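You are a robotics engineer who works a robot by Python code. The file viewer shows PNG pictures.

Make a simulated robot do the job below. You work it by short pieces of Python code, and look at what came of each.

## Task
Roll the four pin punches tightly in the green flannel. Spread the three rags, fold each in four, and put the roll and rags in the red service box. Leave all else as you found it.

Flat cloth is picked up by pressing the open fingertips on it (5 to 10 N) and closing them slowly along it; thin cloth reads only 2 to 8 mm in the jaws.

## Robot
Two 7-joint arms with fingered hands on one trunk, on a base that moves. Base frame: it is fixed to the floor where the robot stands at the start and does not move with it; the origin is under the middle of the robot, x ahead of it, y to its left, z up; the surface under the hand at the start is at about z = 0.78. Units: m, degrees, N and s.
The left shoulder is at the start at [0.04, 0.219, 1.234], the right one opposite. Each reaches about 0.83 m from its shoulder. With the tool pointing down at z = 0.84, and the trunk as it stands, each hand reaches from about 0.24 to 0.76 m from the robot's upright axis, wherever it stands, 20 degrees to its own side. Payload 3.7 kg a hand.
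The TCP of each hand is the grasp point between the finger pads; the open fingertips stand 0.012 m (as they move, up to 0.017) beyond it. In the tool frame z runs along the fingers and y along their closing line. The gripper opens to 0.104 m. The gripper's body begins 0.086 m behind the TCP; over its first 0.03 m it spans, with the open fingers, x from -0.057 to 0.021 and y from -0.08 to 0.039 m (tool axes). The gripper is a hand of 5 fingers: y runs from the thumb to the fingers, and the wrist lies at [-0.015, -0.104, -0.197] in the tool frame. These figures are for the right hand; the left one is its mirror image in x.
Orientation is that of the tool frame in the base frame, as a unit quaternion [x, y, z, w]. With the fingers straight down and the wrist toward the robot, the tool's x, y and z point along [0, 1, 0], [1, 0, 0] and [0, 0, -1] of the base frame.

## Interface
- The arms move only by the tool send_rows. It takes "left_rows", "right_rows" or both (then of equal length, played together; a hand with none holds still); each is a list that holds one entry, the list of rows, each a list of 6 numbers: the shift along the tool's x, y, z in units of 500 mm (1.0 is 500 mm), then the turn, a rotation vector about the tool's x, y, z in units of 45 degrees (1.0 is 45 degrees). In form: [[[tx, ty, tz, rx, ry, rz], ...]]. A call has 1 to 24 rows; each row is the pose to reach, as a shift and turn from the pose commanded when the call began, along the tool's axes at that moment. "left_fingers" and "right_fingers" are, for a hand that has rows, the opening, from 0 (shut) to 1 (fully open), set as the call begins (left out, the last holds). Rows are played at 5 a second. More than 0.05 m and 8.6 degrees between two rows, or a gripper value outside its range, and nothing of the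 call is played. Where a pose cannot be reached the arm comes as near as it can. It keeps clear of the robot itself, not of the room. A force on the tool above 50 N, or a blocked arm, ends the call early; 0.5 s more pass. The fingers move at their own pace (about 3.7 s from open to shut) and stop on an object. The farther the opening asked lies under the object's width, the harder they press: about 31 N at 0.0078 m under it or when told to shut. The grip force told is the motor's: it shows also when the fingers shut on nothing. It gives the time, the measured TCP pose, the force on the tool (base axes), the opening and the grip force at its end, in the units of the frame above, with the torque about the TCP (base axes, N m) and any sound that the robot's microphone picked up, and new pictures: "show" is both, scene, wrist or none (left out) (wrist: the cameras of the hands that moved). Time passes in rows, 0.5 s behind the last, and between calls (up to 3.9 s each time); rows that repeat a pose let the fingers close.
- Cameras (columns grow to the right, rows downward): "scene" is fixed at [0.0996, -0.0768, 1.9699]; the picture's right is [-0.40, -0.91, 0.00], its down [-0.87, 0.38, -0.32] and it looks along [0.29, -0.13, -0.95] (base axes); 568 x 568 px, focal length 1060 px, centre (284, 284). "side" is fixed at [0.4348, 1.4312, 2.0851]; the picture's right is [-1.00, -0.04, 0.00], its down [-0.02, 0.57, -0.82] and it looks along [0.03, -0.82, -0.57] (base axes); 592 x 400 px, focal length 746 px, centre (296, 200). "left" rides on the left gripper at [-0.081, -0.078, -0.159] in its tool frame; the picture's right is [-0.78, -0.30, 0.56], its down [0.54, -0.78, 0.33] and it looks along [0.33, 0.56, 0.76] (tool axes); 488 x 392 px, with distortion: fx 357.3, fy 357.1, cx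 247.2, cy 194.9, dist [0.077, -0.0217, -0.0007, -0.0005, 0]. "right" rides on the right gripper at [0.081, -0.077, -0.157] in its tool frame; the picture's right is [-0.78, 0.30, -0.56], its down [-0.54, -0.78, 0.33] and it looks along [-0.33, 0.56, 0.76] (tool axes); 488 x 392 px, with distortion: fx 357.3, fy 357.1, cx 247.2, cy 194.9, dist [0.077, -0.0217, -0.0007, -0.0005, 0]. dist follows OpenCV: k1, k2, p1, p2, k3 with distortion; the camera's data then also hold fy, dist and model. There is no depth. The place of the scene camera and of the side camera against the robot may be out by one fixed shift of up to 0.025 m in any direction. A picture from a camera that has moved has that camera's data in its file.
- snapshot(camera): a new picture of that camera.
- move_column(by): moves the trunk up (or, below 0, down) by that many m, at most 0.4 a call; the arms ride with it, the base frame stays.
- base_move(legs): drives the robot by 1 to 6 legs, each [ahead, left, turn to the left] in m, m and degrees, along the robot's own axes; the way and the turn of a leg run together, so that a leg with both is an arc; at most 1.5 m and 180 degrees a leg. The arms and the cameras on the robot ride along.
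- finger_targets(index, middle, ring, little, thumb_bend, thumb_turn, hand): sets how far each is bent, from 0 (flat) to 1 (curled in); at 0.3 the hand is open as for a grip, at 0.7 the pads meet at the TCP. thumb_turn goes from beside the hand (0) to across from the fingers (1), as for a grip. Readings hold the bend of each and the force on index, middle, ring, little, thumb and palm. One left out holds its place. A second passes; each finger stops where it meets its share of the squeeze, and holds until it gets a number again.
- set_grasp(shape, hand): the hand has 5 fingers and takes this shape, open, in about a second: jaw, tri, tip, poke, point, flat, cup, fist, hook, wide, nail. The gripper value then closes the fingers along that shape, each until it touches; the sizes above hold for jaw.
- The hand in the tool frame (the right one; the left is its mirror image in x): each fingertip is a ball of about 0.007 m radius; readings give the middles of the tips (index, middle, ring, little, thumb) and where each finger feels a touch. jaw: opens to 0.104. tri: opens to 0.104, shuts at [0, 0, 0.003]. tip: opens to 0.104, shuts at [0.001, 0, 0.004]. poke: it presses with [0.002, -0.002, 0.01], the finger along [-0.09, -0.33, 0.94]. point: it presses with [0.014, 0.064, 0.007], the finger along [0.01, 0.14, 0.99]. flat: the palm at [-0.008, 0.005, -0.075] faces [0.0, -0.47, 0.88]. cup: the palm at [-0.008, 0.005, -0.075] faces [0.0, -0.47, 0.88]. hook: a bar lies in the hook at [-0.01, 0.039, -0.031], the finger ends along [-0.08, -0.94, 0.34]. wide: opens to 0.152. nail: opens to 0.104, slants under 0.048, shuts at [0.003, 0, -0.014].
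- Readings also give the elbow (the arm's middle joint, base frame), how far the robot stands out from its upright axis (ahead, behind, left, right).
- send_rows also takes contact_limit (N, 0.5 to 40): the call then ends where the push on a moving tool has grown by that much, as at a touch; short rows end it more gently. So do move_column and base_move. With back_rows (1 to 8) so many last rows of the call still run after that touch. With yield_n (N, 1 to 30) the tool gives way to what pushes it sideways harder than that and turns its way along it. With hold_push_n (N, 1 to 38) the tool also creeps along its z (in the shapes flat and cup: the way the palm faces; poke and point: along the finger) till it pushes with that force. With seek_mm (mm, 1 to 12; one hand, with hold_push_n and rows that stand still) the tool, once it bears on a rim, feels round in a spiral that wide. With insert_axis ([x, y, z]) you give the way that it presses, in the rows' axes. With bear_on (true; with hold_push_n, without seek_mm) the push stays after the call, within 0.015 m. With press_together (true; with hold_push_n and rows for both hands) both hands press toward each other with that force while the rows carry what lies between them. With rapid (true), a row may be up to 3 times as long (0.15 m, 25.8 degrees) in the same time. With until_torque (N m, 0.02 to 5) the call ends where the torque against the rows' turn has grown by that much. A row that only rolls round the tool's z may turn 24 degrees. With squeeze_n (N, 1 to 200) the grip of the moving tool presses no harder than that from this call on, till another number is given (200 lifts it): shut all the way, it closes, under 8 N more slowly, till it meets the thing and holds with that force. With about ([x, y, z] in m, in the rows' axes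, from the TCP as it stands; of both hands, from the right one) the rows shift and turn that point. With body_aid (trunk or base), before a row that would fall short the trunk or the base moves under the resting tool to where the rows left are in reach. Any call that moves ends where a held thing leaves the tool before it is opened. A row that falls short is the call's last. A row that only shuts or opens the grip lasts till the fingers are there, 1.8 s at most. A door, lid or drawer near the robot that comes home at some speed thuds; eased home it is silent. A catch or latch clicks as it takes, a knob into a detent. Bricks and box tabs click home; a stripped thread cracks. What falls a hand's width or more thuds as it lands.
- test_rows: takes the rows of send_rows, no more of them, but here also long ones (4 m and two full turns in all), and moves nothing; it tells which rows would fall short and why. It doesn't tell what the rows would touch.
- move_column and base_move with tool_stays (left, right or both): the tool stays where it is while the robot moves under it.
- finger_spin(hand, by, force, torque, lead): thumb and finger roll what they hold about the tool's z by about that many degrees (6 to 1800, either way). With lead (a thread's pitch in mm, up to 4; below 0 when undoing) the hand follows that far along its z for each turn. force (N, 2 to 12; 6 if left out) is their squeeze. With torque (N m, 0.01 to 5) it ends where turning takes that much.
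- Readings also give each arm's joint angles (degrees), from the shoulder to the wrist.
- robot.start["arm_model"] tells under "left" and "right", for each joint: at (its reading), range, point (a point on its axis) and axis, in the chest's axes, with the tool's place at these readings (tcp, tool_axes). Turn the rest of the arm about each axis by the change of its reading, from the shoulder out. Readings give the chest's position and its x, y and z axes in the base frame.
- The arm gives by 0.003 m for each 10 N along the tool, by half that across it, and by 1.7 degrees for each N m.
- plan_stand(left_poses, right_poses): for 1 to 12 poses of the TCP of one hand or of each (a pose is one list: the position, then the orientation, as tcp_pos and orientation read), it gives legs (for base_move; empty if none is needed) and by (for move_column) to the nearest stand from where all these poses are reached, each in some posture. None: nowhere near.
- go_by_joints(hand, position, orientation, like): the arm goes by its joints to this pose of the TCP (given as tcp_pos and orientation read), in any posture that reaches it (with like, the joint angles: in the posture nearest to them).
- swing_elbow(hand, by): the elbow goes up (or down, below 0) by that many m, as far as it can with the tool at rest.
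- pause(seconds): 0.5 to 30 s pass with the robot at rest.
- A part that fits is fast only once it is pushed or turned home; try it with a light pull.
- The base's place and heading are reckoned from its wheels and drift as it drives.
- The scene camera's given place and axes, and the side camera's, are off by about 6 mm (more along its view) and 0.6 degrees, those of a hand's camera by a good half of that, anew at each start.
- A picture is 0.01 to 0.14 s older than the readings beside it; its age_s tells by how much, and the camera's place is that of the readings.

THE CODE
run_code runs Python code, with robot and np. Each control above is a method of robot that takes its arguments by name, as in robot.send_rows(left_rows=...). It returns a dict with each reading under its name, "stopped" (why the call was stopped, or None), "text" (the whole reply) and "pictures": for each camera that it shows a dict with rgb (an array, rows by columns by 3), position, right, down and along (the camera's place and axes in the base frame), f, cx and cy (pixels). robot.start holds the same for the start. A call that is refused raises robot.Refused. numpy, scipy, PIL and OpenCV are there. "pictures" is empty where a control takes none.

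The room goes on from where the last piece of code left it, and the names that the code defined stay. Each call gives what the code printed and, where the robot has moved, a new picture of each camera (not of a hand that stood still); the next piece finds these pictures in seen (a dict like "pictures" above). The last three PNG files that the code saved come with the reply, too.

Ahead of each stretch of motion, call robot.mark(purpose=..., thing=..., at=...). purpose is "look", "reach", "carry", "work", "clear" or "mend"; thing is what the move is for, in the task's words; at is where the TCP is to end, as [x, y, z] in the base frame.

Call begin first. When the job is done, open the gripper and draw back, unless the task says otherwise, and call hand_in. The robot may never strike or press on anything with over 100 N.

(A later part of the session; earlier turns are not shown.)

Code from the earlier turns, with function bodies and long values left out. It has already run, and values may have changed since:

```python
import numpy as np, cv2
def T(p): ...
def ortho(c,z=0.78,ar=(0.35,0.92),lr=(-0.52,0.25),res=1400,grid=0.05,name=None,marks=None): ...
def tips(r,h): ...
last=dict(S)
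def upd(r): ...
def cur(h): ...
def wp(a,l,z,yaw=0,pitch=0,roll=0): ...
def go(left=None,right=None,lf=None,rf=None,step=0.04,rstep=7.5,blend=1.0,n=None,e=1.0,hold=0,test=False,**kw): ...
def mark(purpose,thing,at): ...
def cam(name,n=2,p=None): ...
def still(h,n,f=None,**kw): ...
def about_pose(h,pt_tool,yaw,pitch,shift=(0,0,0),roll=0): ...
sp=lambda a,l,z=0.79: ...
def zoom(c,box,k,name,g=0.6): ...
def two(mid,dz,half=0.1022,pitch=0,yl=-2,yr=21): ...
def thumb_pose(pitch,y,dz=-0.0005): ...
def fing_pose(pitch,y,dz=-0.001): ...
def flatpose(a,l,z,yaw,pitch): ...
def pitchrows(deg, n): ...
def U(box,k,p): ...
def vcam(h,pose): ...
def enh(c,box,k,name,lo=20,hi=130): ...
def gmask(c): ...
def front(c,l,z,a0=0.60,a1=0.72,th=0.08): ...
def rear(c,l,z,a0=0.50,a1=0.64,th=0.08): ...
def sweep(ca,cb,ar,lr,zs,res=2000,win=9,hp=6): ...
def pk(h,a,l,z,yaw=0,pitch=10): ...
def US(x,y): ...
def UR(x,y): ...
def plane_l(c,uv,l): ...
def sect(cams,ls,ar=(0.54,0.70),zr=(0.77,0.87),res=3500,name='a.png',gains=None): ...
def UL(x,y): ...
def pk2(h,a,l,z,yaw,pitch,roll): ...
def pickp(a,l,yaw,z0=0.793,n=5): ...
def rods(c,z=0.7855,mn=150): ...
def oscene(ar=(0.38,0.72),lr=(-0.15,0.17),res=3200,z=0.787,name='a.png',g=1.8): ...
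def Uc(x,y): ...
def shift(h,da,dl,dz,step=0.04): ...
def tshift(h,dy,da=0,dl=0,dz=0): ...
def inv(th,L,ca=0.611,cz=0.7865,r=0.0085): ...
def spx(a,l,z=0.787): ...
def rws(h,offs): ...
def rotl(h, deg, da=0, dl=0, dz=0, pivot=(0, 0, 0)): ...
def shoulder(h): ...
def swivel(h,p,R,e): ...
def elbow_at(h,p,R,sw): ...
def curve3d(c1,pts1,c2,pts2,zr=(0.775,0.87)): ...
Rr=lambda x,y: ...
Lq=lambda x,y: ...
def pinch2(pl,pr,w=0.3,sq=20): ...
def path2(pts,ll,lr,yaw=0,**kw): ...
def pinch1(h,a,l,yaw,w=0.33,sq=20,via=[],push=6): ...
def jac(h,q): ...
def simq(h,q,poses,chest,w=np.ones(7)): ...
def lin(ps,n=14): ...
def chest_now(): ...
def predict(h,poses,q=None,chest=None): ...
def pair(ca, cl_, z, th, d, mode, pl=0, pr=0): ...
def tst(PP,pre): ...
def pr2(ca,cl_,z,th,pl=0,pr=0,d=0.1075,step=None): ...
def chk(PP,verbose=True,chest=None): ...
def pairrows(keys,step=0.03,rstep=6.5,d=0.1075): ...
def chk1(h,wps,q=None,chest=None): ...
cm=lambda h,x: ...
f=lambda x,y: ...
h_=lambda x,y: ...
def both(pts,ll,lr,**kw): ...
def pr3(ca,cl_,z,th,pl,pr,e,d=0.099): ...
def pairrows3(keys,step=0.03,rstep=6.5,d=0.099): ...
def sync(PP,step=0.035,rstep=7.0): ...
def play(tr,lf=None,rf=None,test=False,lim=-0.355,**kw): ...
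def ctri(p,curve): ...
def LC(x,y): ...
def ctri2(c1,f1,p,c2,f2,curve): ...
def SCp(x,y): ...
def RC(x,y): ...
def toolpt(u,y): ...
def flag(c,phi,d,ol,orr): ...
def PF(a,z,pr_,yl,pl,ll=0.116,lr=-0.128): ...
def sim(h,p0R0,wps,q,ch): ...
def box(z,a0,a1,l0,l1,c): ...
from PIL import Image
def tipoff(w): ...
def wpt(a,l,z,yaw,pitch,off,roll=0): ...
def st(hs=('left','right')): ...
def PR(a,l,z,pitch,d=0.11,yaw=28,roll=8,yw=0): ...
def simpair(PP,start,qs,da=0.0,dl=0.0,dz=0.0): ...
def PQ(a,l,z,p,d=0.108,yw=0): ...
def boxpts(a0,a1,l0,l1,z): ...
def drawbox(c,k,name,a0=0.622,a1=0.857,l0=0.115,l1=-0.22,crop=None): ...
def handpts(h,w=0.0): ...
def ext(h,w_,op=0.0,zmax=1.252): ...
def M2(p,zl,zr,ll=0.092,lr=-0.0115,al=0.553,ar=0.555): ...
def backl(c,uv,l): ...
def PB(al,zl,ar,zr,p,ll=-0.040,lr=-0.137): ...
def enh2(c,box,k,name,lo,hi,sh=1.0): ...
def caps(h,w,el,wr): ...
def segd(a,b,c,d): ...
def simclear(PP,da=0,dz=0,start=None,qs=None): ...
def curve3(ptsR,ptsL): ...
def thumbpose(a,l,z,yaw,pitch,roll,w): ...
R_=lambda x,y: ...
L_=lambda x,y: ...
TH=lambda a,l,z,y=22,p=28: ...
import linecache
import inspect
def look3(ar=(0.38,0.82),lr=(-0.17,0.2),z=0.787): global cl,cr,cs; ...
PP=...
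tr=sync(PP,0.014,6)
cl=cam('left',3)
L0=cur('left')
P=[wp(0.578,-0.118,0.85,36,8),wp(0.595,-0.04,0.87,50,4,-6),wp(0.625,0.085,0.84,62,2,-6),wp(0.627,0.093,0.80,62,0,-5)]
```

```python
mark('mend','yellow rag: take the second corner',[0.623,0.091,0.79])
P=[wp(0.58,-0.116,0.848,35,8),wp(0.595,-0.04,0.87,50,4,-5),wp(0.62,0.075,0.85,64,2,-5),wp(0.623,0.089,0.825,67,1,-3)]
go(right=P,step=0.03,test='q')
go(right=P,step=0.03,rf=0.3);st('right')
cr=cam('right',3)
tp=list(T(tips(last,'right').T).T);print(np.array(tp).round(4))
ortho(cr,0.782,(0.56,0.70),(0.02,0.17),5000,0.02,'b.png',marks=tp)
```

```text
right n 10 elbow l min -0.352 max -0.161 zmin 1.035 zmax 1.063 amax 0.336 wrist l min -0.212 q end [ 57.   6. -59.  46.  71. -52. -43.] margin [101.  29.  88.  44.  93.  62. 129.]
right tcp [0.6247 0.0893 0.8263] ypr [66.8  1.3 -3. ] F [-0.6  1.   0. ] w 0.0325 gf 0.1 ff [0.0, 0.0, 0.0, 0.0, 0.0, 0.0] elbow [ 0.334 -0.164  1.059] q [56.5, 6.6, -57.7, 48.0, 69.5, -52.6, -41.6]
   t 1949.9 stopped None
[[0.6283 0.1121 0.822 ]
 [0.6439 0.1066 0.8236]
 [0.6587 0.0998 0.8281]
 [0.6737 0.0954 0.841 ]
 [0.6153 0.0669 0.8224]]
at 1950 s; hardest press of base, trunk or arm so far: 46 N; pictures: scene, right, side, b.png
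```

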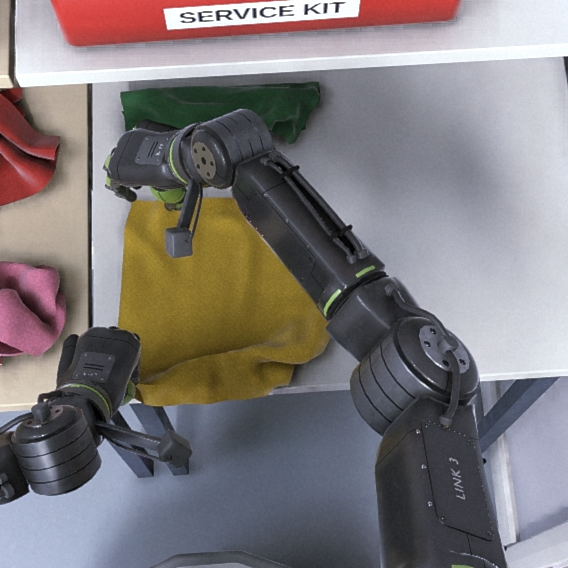

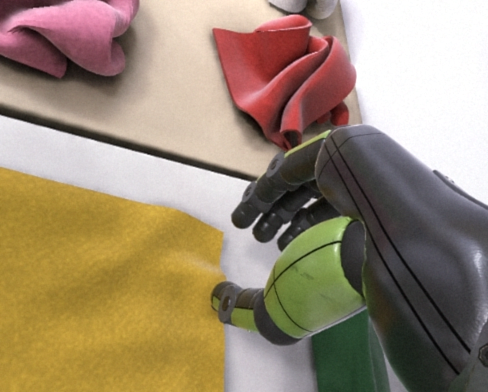

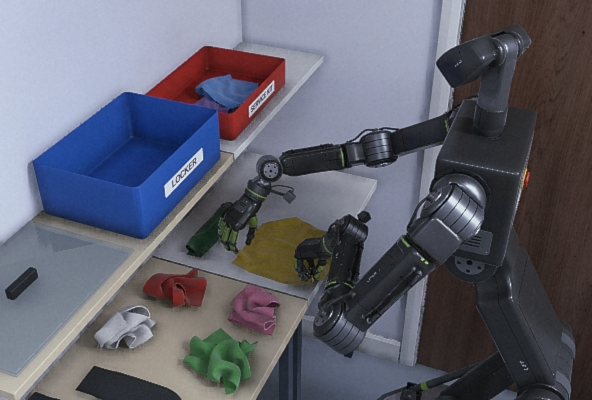

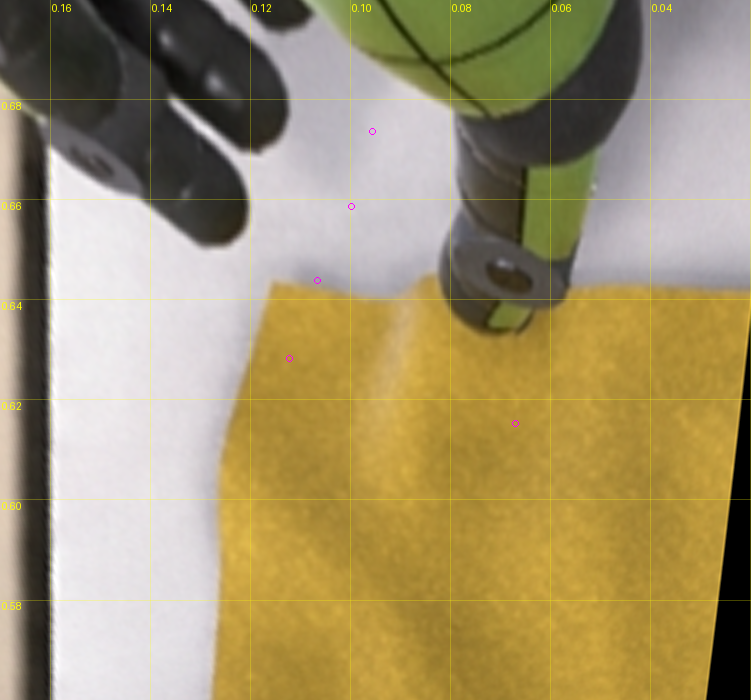

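```python
go(right=[wp(0.6215,0.0935,0.806,67,0.5,-2),wp(0.6215,0.094,0.795,67,0,-2)+(0.012,)],step=0.018)
still('right',5,None,hold_push_n=6);st('right');print(T(tips(last,'right').T).T.round(4))
still('right',9,0.0,hold_push_n=6,squeeze_n=21);st('right')
go(right=[wp(0.618,0.09,0.83,66,1,-2)],step=0.014);st('right')
cr=cam('right',3);cl=cam('left',2)
Image.fromarray(np.hstack([np.clip(cl['rgb']*1.5,0,255).astype(np.uint8),cr['rgb']])).resize((1952,784),Image.LANCZOS).save('b.png')
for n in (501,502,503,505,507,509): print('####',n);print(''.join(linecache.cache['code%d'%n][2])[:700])
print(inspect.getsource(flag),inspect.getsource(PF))
```

```text
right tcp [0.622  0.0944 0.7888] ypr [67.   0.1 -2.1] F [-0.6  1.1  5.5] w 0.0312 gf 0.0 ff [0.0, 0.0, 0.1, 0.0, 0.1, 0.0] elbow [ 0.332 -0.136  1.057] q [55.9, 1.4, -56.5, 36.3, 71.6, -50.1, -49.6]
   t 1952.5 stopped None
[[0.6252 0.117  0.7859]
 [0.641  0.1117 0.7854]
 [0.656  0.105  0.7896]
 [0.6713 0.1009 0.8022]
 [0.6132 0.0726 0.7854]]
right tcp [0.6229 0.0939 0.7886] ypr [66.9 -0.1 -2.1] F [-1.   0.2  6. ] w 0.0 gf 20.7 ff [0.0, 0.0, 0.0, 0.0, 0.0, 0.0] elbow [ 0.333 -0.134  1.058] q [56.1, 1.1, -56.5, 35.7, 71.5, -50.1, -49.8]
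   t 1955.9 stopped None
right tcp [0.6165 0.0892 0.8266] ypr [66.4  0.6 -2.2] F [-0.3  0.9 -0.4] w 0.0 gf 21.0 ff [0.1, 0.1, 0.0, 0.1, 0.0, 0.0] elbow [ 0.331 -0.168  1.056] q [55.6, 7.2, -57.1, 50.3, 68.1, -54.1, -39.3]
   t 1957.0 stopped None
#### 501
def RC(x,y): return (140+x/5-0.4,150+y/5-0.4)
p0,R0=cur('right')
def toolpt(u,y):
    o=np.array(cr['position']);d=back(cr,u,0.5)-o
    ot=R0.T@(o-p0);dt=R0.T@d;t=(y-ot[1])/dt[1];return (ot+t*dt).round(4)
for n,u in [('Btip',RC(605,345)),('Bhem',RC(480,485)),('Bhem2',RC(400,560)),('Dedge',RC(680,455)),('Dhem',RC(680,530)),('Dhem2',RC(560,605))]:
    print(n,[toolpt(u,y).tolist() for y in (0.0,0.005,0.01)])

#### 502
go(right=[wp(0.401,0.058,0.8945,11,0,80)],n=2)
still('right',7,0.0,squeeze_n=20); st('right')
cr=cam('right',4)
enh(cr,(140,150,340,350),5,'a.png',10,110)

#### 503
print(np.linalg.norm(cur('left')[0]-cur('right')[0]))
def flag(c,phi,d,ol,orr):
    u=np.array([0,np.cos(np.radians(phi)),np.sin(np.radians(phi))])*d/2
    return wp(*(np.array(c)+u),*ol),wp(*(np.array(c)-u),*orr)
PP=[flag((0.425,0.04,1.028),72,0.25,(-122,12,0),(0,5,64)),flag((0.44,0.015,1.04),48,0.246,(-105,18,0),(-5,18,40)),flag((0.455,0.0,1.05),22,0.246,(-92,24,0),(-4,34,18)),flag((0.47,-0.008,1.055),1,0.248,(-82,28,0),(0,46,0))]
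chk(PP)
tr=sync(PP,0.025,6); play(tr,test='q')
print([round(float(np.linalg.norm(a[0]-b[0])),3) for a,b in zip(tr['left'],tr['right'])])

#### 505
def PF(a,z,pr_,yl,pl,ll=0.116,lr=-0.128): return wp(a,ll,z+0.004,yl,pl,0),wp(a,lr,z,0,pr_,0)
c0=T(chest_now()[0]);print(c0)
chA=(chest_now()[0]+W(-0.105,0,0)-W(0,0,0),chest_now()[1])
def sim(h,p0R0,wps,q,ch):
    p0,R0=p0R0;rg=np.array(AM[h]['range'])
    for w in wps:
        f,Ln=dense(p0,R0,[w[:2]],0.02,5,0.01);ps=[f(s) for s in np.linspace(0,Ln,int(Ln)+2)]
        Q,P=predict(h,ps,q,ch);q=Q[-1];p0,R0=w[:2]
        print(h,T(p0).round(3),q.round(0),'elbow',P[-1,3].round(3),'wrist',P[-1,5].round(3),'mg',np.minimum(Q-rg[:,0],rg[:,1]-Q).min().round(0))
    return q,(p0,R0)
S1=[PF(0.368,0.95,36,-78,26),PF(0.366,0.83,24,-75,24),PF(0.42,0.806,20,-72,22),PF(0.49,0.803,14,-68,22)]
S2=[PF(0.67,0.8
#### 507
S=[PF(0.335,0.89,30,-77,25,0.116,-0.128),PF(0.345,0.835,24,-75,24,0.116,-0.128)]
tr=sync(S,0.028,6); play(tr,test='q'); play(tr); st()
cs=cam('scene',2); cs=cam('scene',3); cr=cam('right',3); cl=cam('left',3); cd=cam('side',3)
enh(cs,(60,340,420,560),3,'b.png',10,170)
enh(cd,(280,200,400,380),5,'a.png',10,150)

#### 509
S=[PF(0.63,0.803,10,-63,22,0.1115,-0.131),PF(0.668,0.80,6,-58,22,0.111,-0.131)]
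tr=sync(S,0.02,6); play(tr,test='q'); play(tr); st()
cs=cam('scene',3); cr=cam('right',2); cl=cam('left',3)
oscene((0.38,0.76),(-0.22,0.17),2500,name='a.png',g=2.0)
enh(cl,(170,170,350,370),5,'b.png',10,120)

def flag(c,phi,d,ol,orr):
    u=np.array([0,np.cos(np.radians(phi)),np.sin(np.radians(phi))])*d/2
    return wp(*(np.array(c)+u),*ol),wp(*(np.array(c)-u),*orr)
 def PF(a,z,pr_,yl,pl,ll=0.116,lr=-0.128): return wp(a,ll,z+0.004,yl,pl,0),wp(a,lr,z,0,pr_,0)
at 1957 s; hardest press of base, trunk or arm so far: 46 N; pictures: scene, right, side, b.png
```

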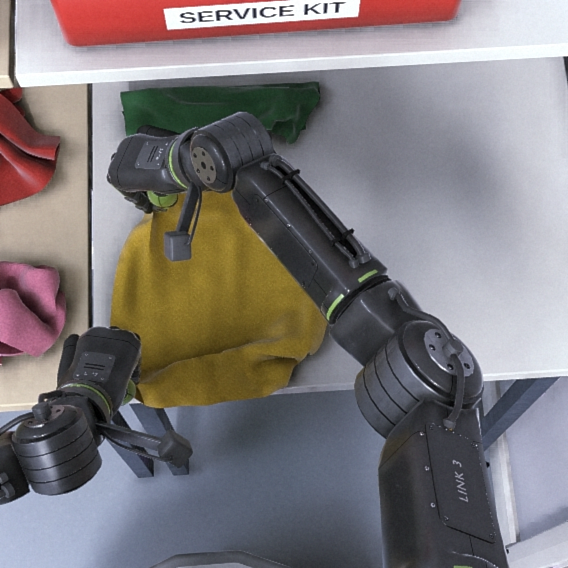

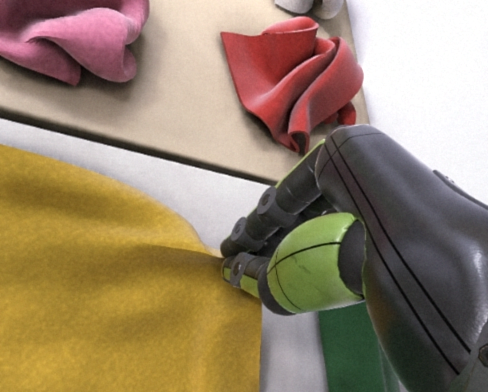

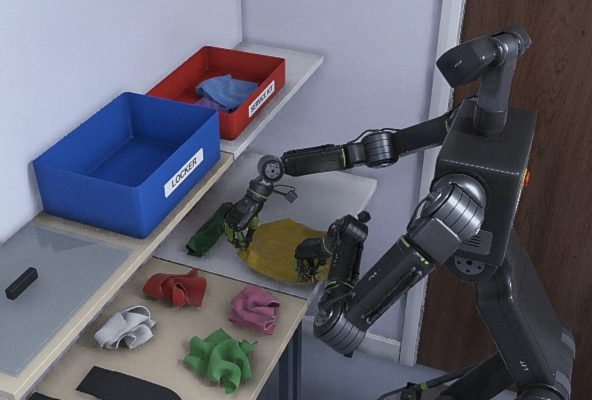

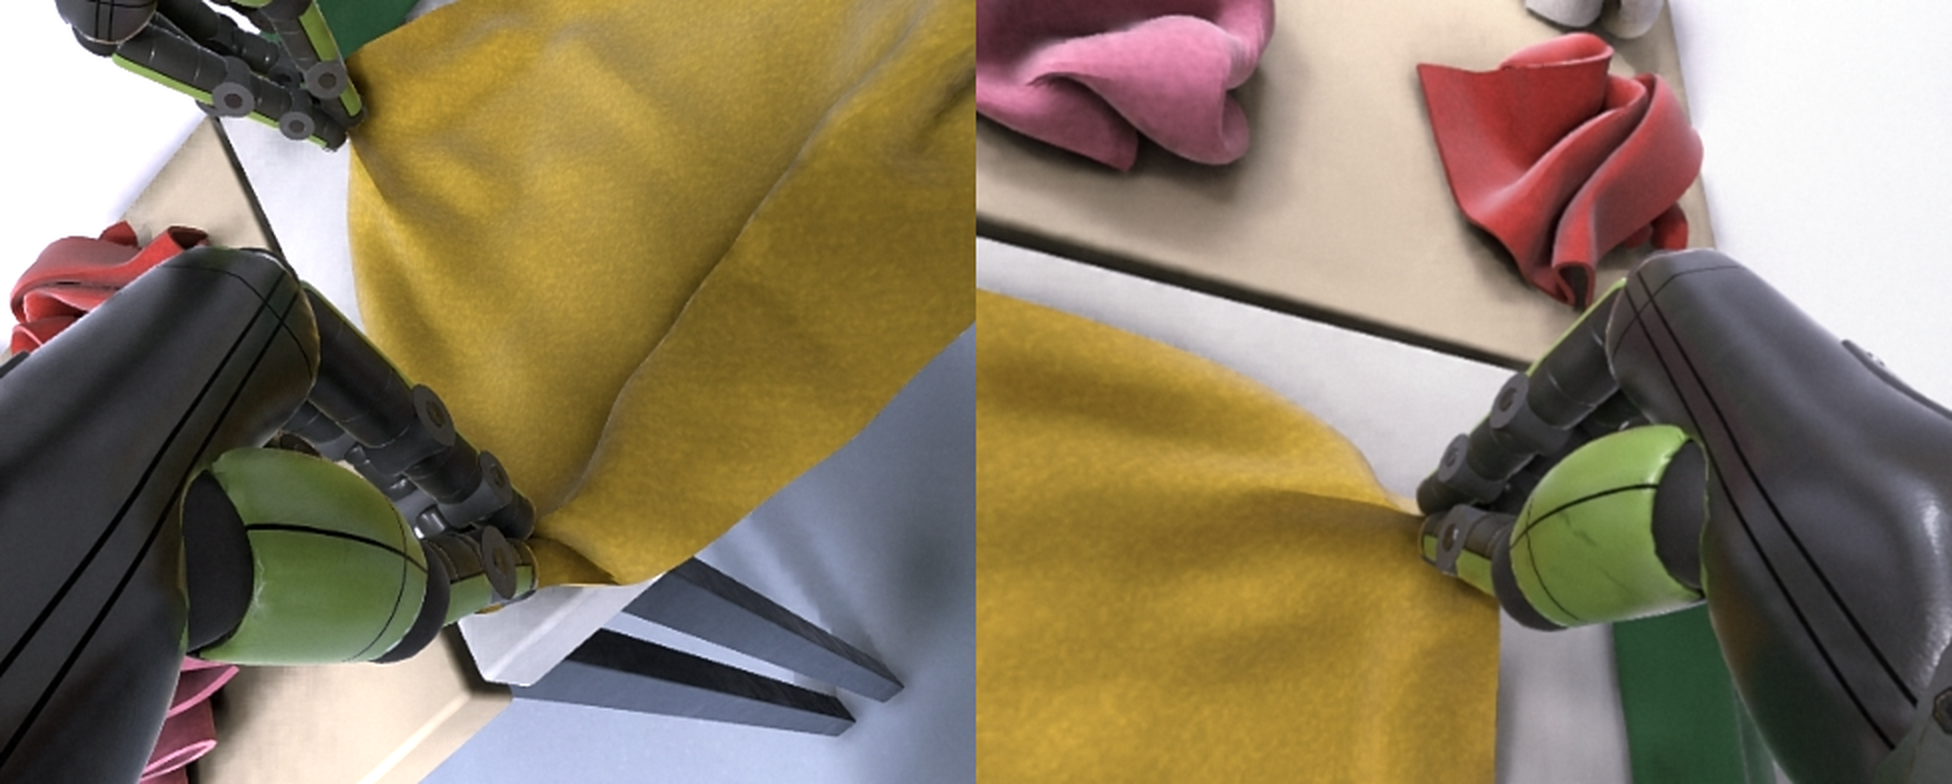

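```python
def pairψ(pl,psi,d,zr,ol,orr):
    u=np.array([np.cos(np.radians(psi)),np.sin(np.radians(psi))])*d
    return wp(*pl,*ol),wp(pl[0]+u[0],pl[1]+u[1],zr,*orr)
PP=[pairψ((0.412,0.118,0.875),-24,0.215,0.872,(-26,8,0),(50,6,-2)),pairψ((0.43,0.115,0.925),-55,0.218,0.921,(-52,16,0),(22,18,0)),pairψ((0.462,0.108,0.945),-90,0.22,0.941,(-76,24,0),(-6,34,0))]
simclear(PP)
tr=sync(PP,0.024,6);play(tr,test='q')
print([round(float(np.linalg.norm(a[0]-b[0])),3) for a,b in zip(tr['left'],tr['right'])])
```

```text
l [0.412 0.118 0.875] el [0.23 0.47 1.03] wr [0.3  0.19 1.06] mg 18 q4 | r [0.608 0.031 0.872] el [ 0.3  -0.25  1.04] wr [ 0.53 -0.07  1.06] mg 29 q2 |  clear 0.077 fing-cam
l [0.43  0.115 0.925] el [0.24 0.52 1.1 ] wr [0.35 0.25 1.09] mg 17 q4 | r [ 0.555 -0.064  0.921] el [ 0.21 -0.34  1.02] wr [ 0.41 -0.14  1.08] mg 32 q4 |  clear 0.095 fing-cam
l [0.462 0.108 0.945] el [0.26 0.51 1.13] wr [0.43 0.28 1.08] mg 20 q4 | r [ 0.462 -0.112  0.941] el [ 0.08 -0.32  0.96] wr [ 0.26 -0.11  1.05] mg 9 q4 |  clear 0.133 fing-cam
left n 15 elbow l min 0.441 max 0.523 zmin 1.004 zmax 1.151 amax 0.263 wrist l min 0.158 q end [ 67.  47. -86. 105. 109. -27. -45.] margin [ 99.  54.  54.  18.  55.  36. 106.]
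right n 15 elbow l min -0.342 max -0.181 zmin 0.961 zmax 1.053 amax 0.328 wrist l min -0.135 q end [ -0.  35. -34. 135. -28. -69.  58.] margin [ 66.  33.  90.   9.  97.  46. 114.]
[0.208, 0.209, 0.212, 0.212, 0.21, 0.209, 0.21, 0.213, 0.215, 0.212, 0.209, 0.209, 0.212, 0.217, 0.22]
at 1957 s; hardest press of base, trunk or arm so far: 46 N; pictures: none, as the robot has not moved
```

```python
PP=[pairψ((0.415,0.118,0.875),-24,0.217,0.872,(-26,8,0),(50,6,-2)),pairψ((0.44,0.115,0.925),-55,0.22,0.921,(-52,16,0),(20,16,0)),pairψ((0.482,0.108,0.955),-90,0.221,0.951,(-76,24,0),(-6,28,0))]
mark('work','yellow rag: hang it from two corners',[0.377,-0.113,0.951])
tr=sync(PP,0.024,6);play(tr,test='q');play(tr);st()
upd(robot.base_move(legs=[[-0.105,0,0]])); st()
cs=cam('scene',2); cs=cam('scene',3); cr=cam('right',3); cl=cam('left',3); cd=cam('side',3)
enh(cs,(60,300,420,520),3,'b.png',10,170)
enh(cd,(280,170,400,330),6,'a.png',10,150)
```

```text
left n 15 elbow l min 0.441 max 0.520 zmin 1.004 zmax 1.148 amax 0.270 wrist l min 0.158 q end [ 66.  46. -83. 101. 111. -30. -46.] margin [100.  54.  56.  19.  53.  36. 106.]
right n 15 elbow l min -0.339 max -0.180 zmin 0.978 zmax 1.053 amax 0.329 wrist l min -0.130 q end [ 12.  38. -37. 133. -15. -77.  58.] margin [ 78.  33.  90.  11.  97.  38. 114.]
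left tcp [0.4824 0.1077 0.9552] ypr [-76.   23.8  -0.3] F [-0.4 -0.   0. ] w 0.0 gf 20.9 ff [0.1, 0.0, 0.0, 0.1, 0.0, 0.0] elbow [0.268 0.505 1.133] q [66.3, 45.8, -82.5, 101.1, 111.6, -31.0, -46.3]
right tcp [ 0.4827 -0.1135  0.9507] ypr [-6.2 28.1  0. ] F [-0.5  1.2 -0.6] w 0.0 gf 21.0 ff [0.1, 0.1, 0.0, 0.0, 0.0, 0.0] elbow [ 0.132 -0.33   0.973] q [10.9, 36.9, -35.7, 133.5, -15.4, -77.4, 56.3]
   t 1962.0 stopped None
left tcp [0.3787 0.1062 0.9551] ypr [-76.1  23.8  -0. ] F [-0.3 -0.   0. ] w 0.0 gf 20.5 ff [0.0, 0.1, 0.0, 0.0, 0.0, 0.1] elbow [0.164 0.504 1.132] q [66.1, 45.8, -82.3, 101.0, 111.7, -31.0, -46.7]
right tcp [ 0.3788 -0.115   0.9504] ypr [-6.1 28.1  0.1] F [ 0.8  1.7 -0.6] w 0.0 gf 20.7 ff [0.0, 0.1, 0.0, 0.0, 0.0, 0.0] elbow [ 0.029 -0.332  0.972] q [11.0, 36.9, -35.7, 133.4, -15.3, -77.4, 56.2]
   t 1963.9 stopped None
at 1968 s; hardest press of base, trunk or arm so far: 46 N; pictures: scene, right, left, side, b.png, a.png
```

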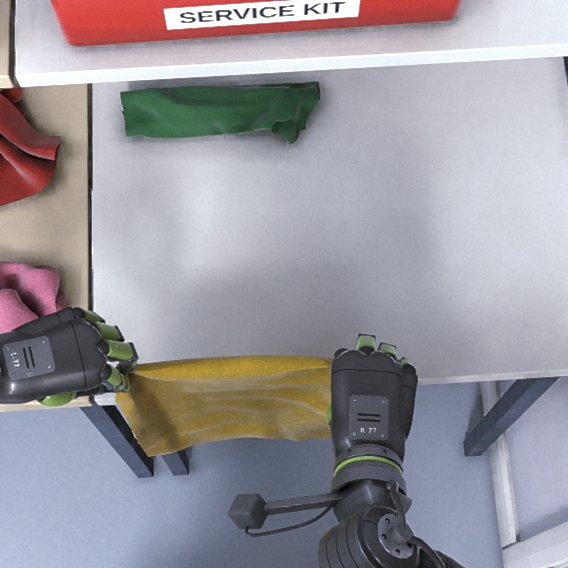

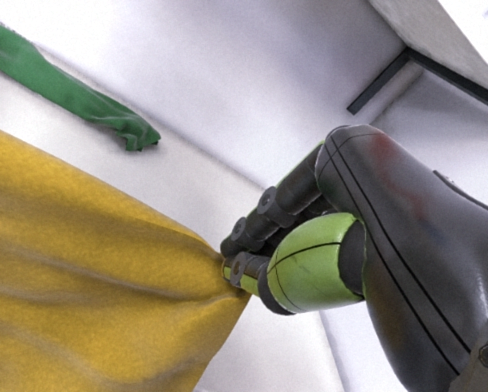

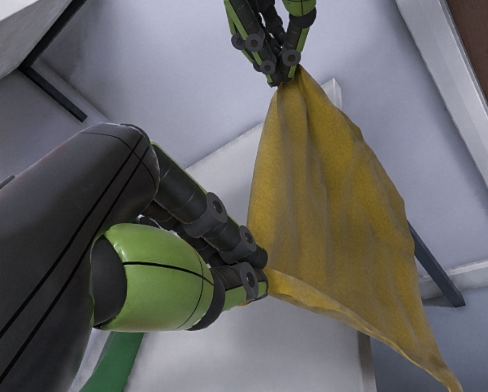

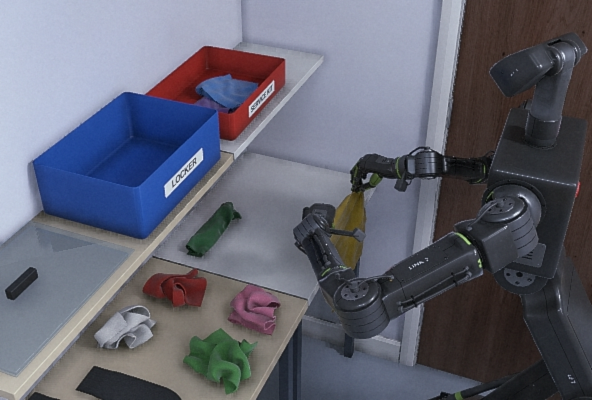

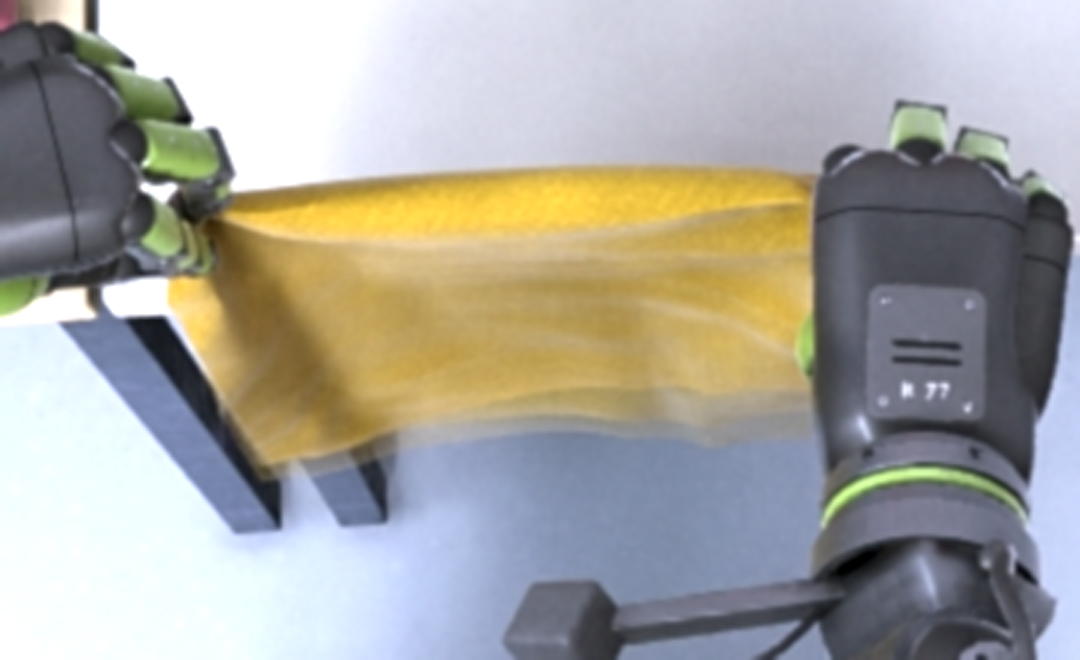

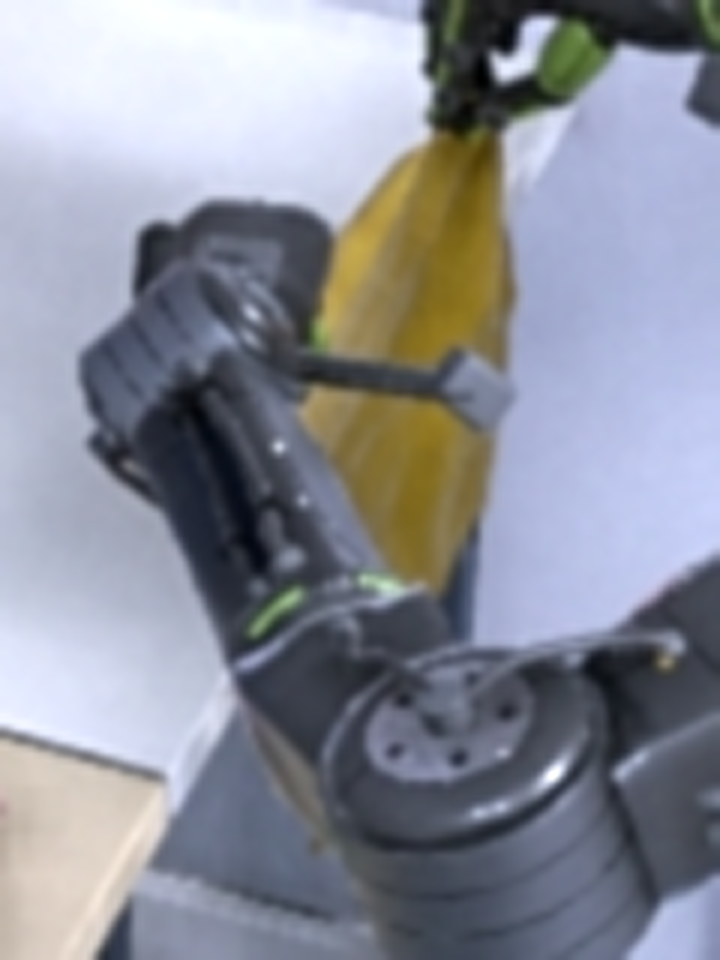

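```python
mark('work','yellow rag: draw it flat onto the bench',[0.668,-0.117,0.80])
def PG(a,z,pr_,yl,pl,ll=0.108,lr=-0.117): return wp(a,ll,z+0.004,yl,pl,0),wp(a,lr,z,-3,pr_,0)
S=[PG(0.362,0.89,26,-76,24),PG(0.368,0.84,23,-75,24),PG(0.40,0.822,21,-74,23),PG(0.49,0.818,14,-72,22)]
tr=sync(S,0.026,6); play(tr,test='q'); play(tr); st()
upd(robot.base_move(legs=[[0.105,0,0]])); st()
cs=cam('scene',3); cr=cam('right',2); cl=cam('left',2)
print(T(chest_now()[0]))
oscene((0.36,0.76),(-0.22,0.17),2300,name='a.png',g=1.7)
Image.fromarray(np.hstack([np.clip(cl['rgb']*1.5,0,255).astype(np.uint8),cr['rgb']])).resize((1952,784),Image.LANCZOS).save('b.png')
```

```text
left n 11 elbow l min 0.393 max 0.503 zmin 1.055 zmax 1.126 amax 0.199 wrist l min 0.275 q end [ 55.  22. -72.  53. 123. -42. -80.] margin [105.  45.  64.  44.  41.  73.  92.]
right n 11 elbow l min -0.342 max -0.293 zmin 0.967 zmax 0.980 amax 0.100 wrist l min -0.124 q end [ 26.  30. -41.  92.   2. -57.  51.] margin [ 69.  53. 106.  12. 145.  40. 109.]
left tcp [0.4903 0.1074 0.8219] ypr [-72.2  22.    0. ] F [-0.6 -0.1  0.3] w 0.0 gf 20.9 ff [0.1, 0.0, 0.0, 0.0, 0.0, 0.1] elbow [0.198 0.396 1.057] q [54.6, 22.8, -71.7, 54.5, 122.5, -41.6, -79.0]
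right tcp [ 0.49   -0.117   0.8186] ypr [-3.  13.9  0. ] F [-0.5  1.3 -0.7] w 0.0 gf 21.1 ff [0.0, 0.0, 0.0, 0.0, 0.0, 0.0] elbow [ 0.099 -0.295  0.978] q [25.7, 29.6, -40.9, 93.5, 1.6, -57.7, 50.5]
   t 1970.4 stopped None
left tcp [0.5929 0.1102 0.8218] ypr [-71.9  22.   -0. ] F [-0.2 -0.1  0.1] w 0.0 gf 20.9 ff [0.1, 0.0, 0.0, 0.0, 0.0, 0.1] elbow [0.3   0.399 1.057] q [54.6, 22.9, -71.7, 54.8, 122.4, -41.5, -78.8]
right tcp [ 0.5926 -0.1145  0.8183] ypr [-2.9 13.8  0.1] F [-0.8  1.7 -0.2] w 0.0 gf 20.7 ff [0.0, 0.1, 0.0, 0.0, 0.1, 0.1] elbow [ 0.201 -0.293  0.978] q [25.6, 29.7, -40.9, 93.5, 1.5, -57.6, 50.5]
   t 1972.5 stopped None
[0.0226 0.0682 1.2249]
at 1973 s; hardest press of base, trunk or arm so far: 46 N; pictures: scene, right, left, side, a.png, b.png
```

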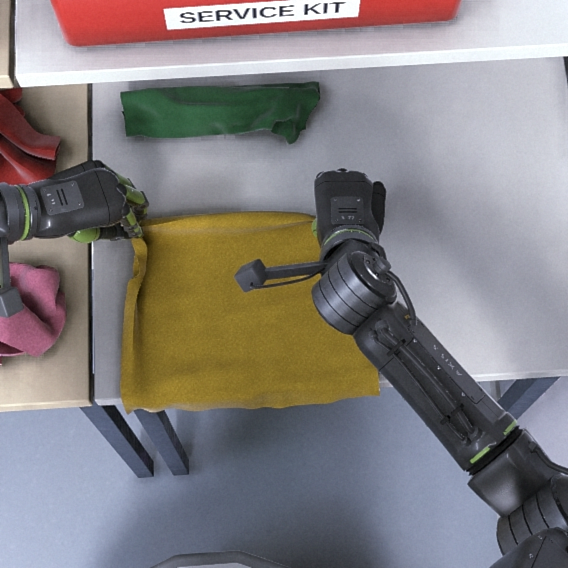

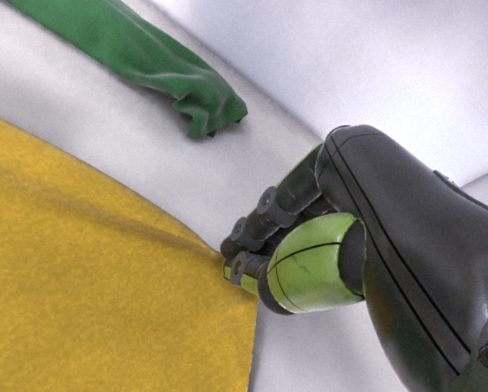

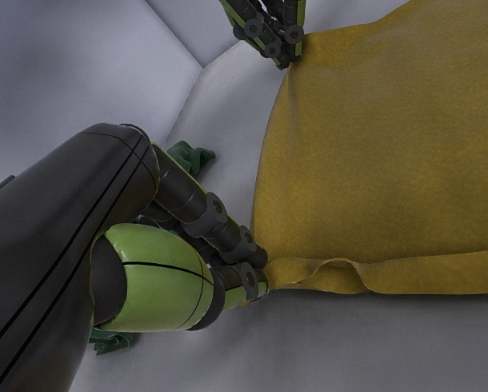

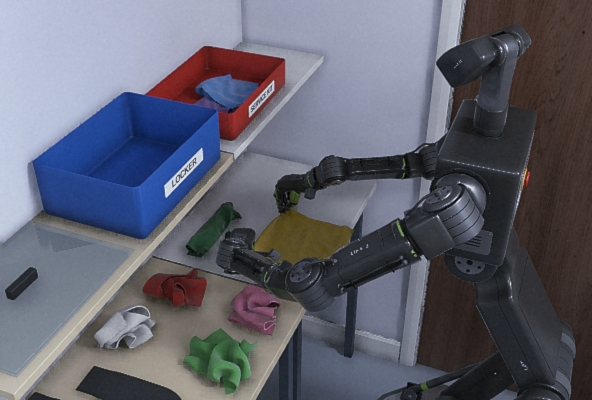

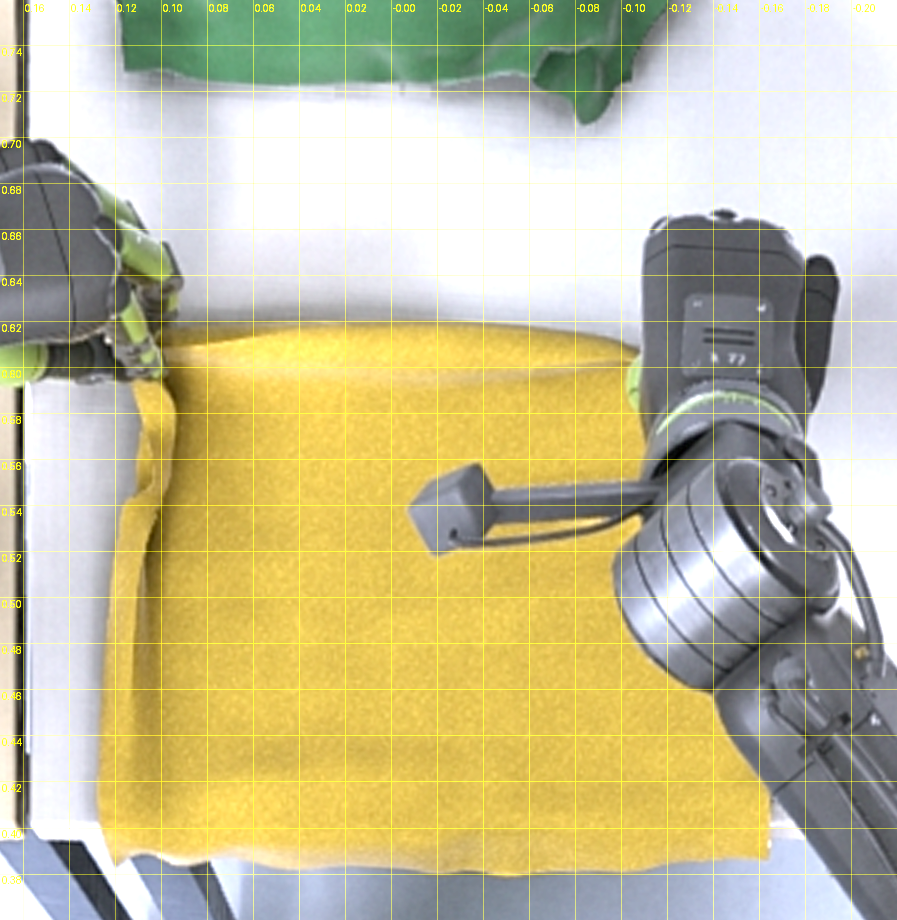

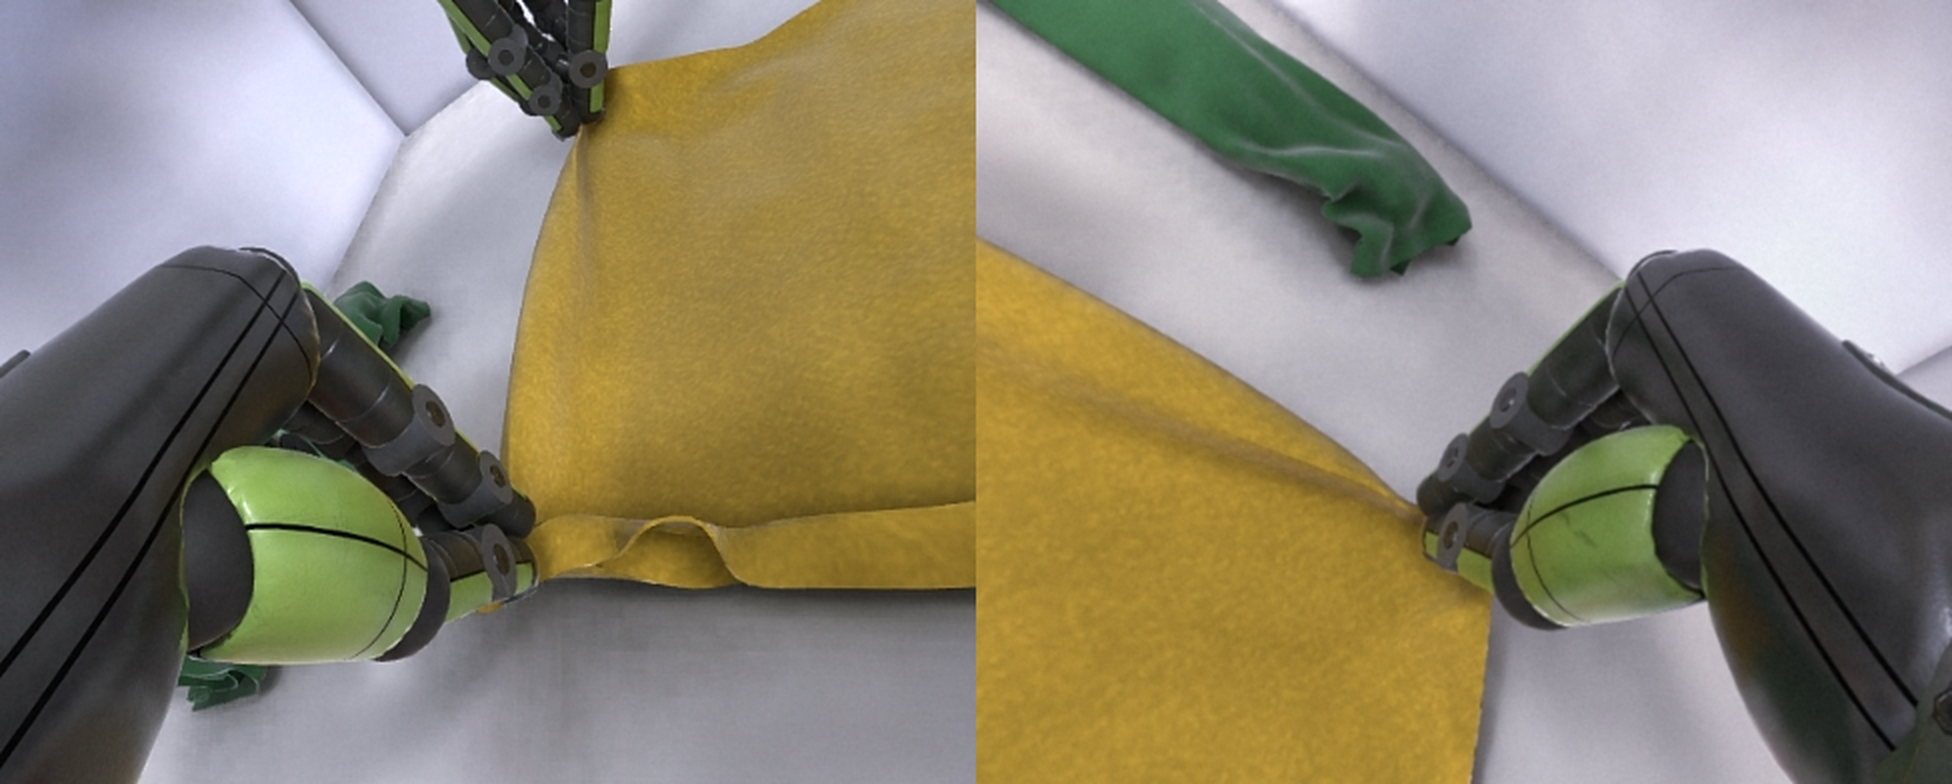

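```python
S=[PG(0.64,0.816,10,-70,20,0.111,-0.116),PG(0.674,0.81,7,-68,18,0.112,-0.116),PG(0.674,0.798,4,-68,14,0.113,-0.117)]
tr=sync(S,0.018,6); play(tr,test='q'); play(tr); st()
mark('clear','yellow rag',[0.66,-0.15,0.85])
S=[(wp(0.675,0.119,0.80,-68,12),wp(0.677,-0.118,0.798,-3,3)),(wp(0.676,0.126,0.80,-68,10),wp(0.678,-0.119,0.798,-3,3))]
tr=sync(S,0.004,6); print(len(tr['left'])); play(tr,0.24,0.22); st()
S=[(wp(0.675,0.14,0.812,-66,10),wp(0.682,-0.128,0.812,-2,2)),(wp(0.665,0.155,0.85,-62,10),wp(0.672,-0.14,0.85,8,3))]
tr=sync(S,0.018,6); play(tr,test='q'); play(tr); st()
look3((0.38,0.76),(-0.22,0.18),0.782)
```

```text
left n 7 elbow l min 0.271 max 0.390 zmin 1.058 zmax 1.093 amax 0.344 wrist l min 0.259 q end [ 64.  -1. -68.   7. 125. -55. -94.] margin [106.  22.  76.   5.  37.  59.  76.]
right n 7 elbow l min -0.288 max -0.237 zmin 0.981 zmax 1.015 amax 0.285 wrist l min -0.126 q end [ 43.  20. -43.  61.  18. -52.  36.] margin [ 93.  43. 104.  53. 146.  58. 123.]
left tcp [0.6568 0.1106 0.8162] ypr [-69.2  19.1   0.3] F [-0.3 -0.   0.1] w 0.0 gf 20.7 ff [0.0, 0.1, 0.0, 0.1, 0.1, 0.1] elbow [0.342 0.284 1.091] q [62.8, 1.3, -60.7, 10.1, 120.7, -55.2, -95.4]
right tcp [ 0.6618 -0.1156  0.812 ] ypr [-2.8  8.3  0. ] F [-0.8  1.2 -0.3] w 0.0 gf 21.4 ff [0.0, 0.1, 0.0, 0.1, 0.0, 0.0] elbow [ 0.263 -0.255  1.003] q [38.7, 22.3, -41.9, 71.4, 12.1, -53.7, 40.6]
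   t 1974.6 stopped None
   !! left hand out of reach, approached as far as the arm can: row 5 (row 5: the arm is stretched; short by 0.008 m and 1.0 degrees)
10
left tcp [0.6567 0.1108 0.8153] ypr [-69.2  18.4  -0.1] F [-0.2  0.2  0.3] w 0.026 gf 0.1 ff [0.2, 0.0, 0.0, 0.0, 0.1, 0.0] elbow [0.342 0.284 1.09 ] q [63.4, 1.5, -64.5, 10.3, 123.6, -55.0, -94.3]
right tcp [ 0.6655 -0.1167  0.8084] ypr [-2.8  6.9  0.3] F [-0.6  1.1 -0.4] w 0.0239 gf 0.1 ff [0.0, 0.1, 0.0, 0.0, 0.0, 0.1] elbow [ 0.269 -0.25   1.005] q [40.0, 21.7, -42.0, 69.1, 14.0, -54.0, 39.1]
   t 1975.7 stopped None
   !! left hand out of reach, approached as far as the arm can: row 2 (row 2: the arm is stretched; short by 0.005 m and 1.0 degrees)
left n 6 elbow l min 0.285 max 0.360 zmin 1.091 zmax 1.103 amax 0.349 wrist l min 0.268 q end [ 66.  15. -75.  36. 113. -47. -64.] margin [104.  24.  72.   8.  42.  60.  80.]
right n 6 elbow l min -0.275 max -0.244 zmin 1.009 zmax 1.035 amax 0.292 wrist l min -0.171 q end [ 46.  27. -42.  68.  34. -56.  19.] margin [107.  44. 105.  59. 130.  59. 135.]
left tcp [0.6581 0.1173 0.8143] ypr [-68.4  16.6  -0.2] F [-0.5  0.2  0. ] w 0.0263 gf 0.1 ff [0.1, 0.1, 0.0, 0.0, 0.0, 0.0] elbow [0.343 0.288 1.092] q [63.6, 2.1, -66.1, 11.2, 122.6, -54.3, -92.0]
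right tcp [ 0.6765 -0.1242  0.8118] ypr [-2.4  3.7 -0.1] F [-0.6  1.1 -0.7] w 0.0239 gf 0.0 ff [0.1, 0.0, 0.0, 0.1, 0.1, 0.0] elbow [ 0.284 -0.245  1.019] q [43.8, 20.6, -42.0, 63.3, 19.0, -54.7, 34.1]
   t 1977.7 stopped None
   !! left hand out of reach, approached as far as the arm can: row 2 (row 2: the arm is stretched; short by 0.017 m and 4.0 degrees)
at 1978 s; hardest press of base, trunk or arm so far: 46 N; pictures: scene, right, left, side, a.png, b.png, c.png
```

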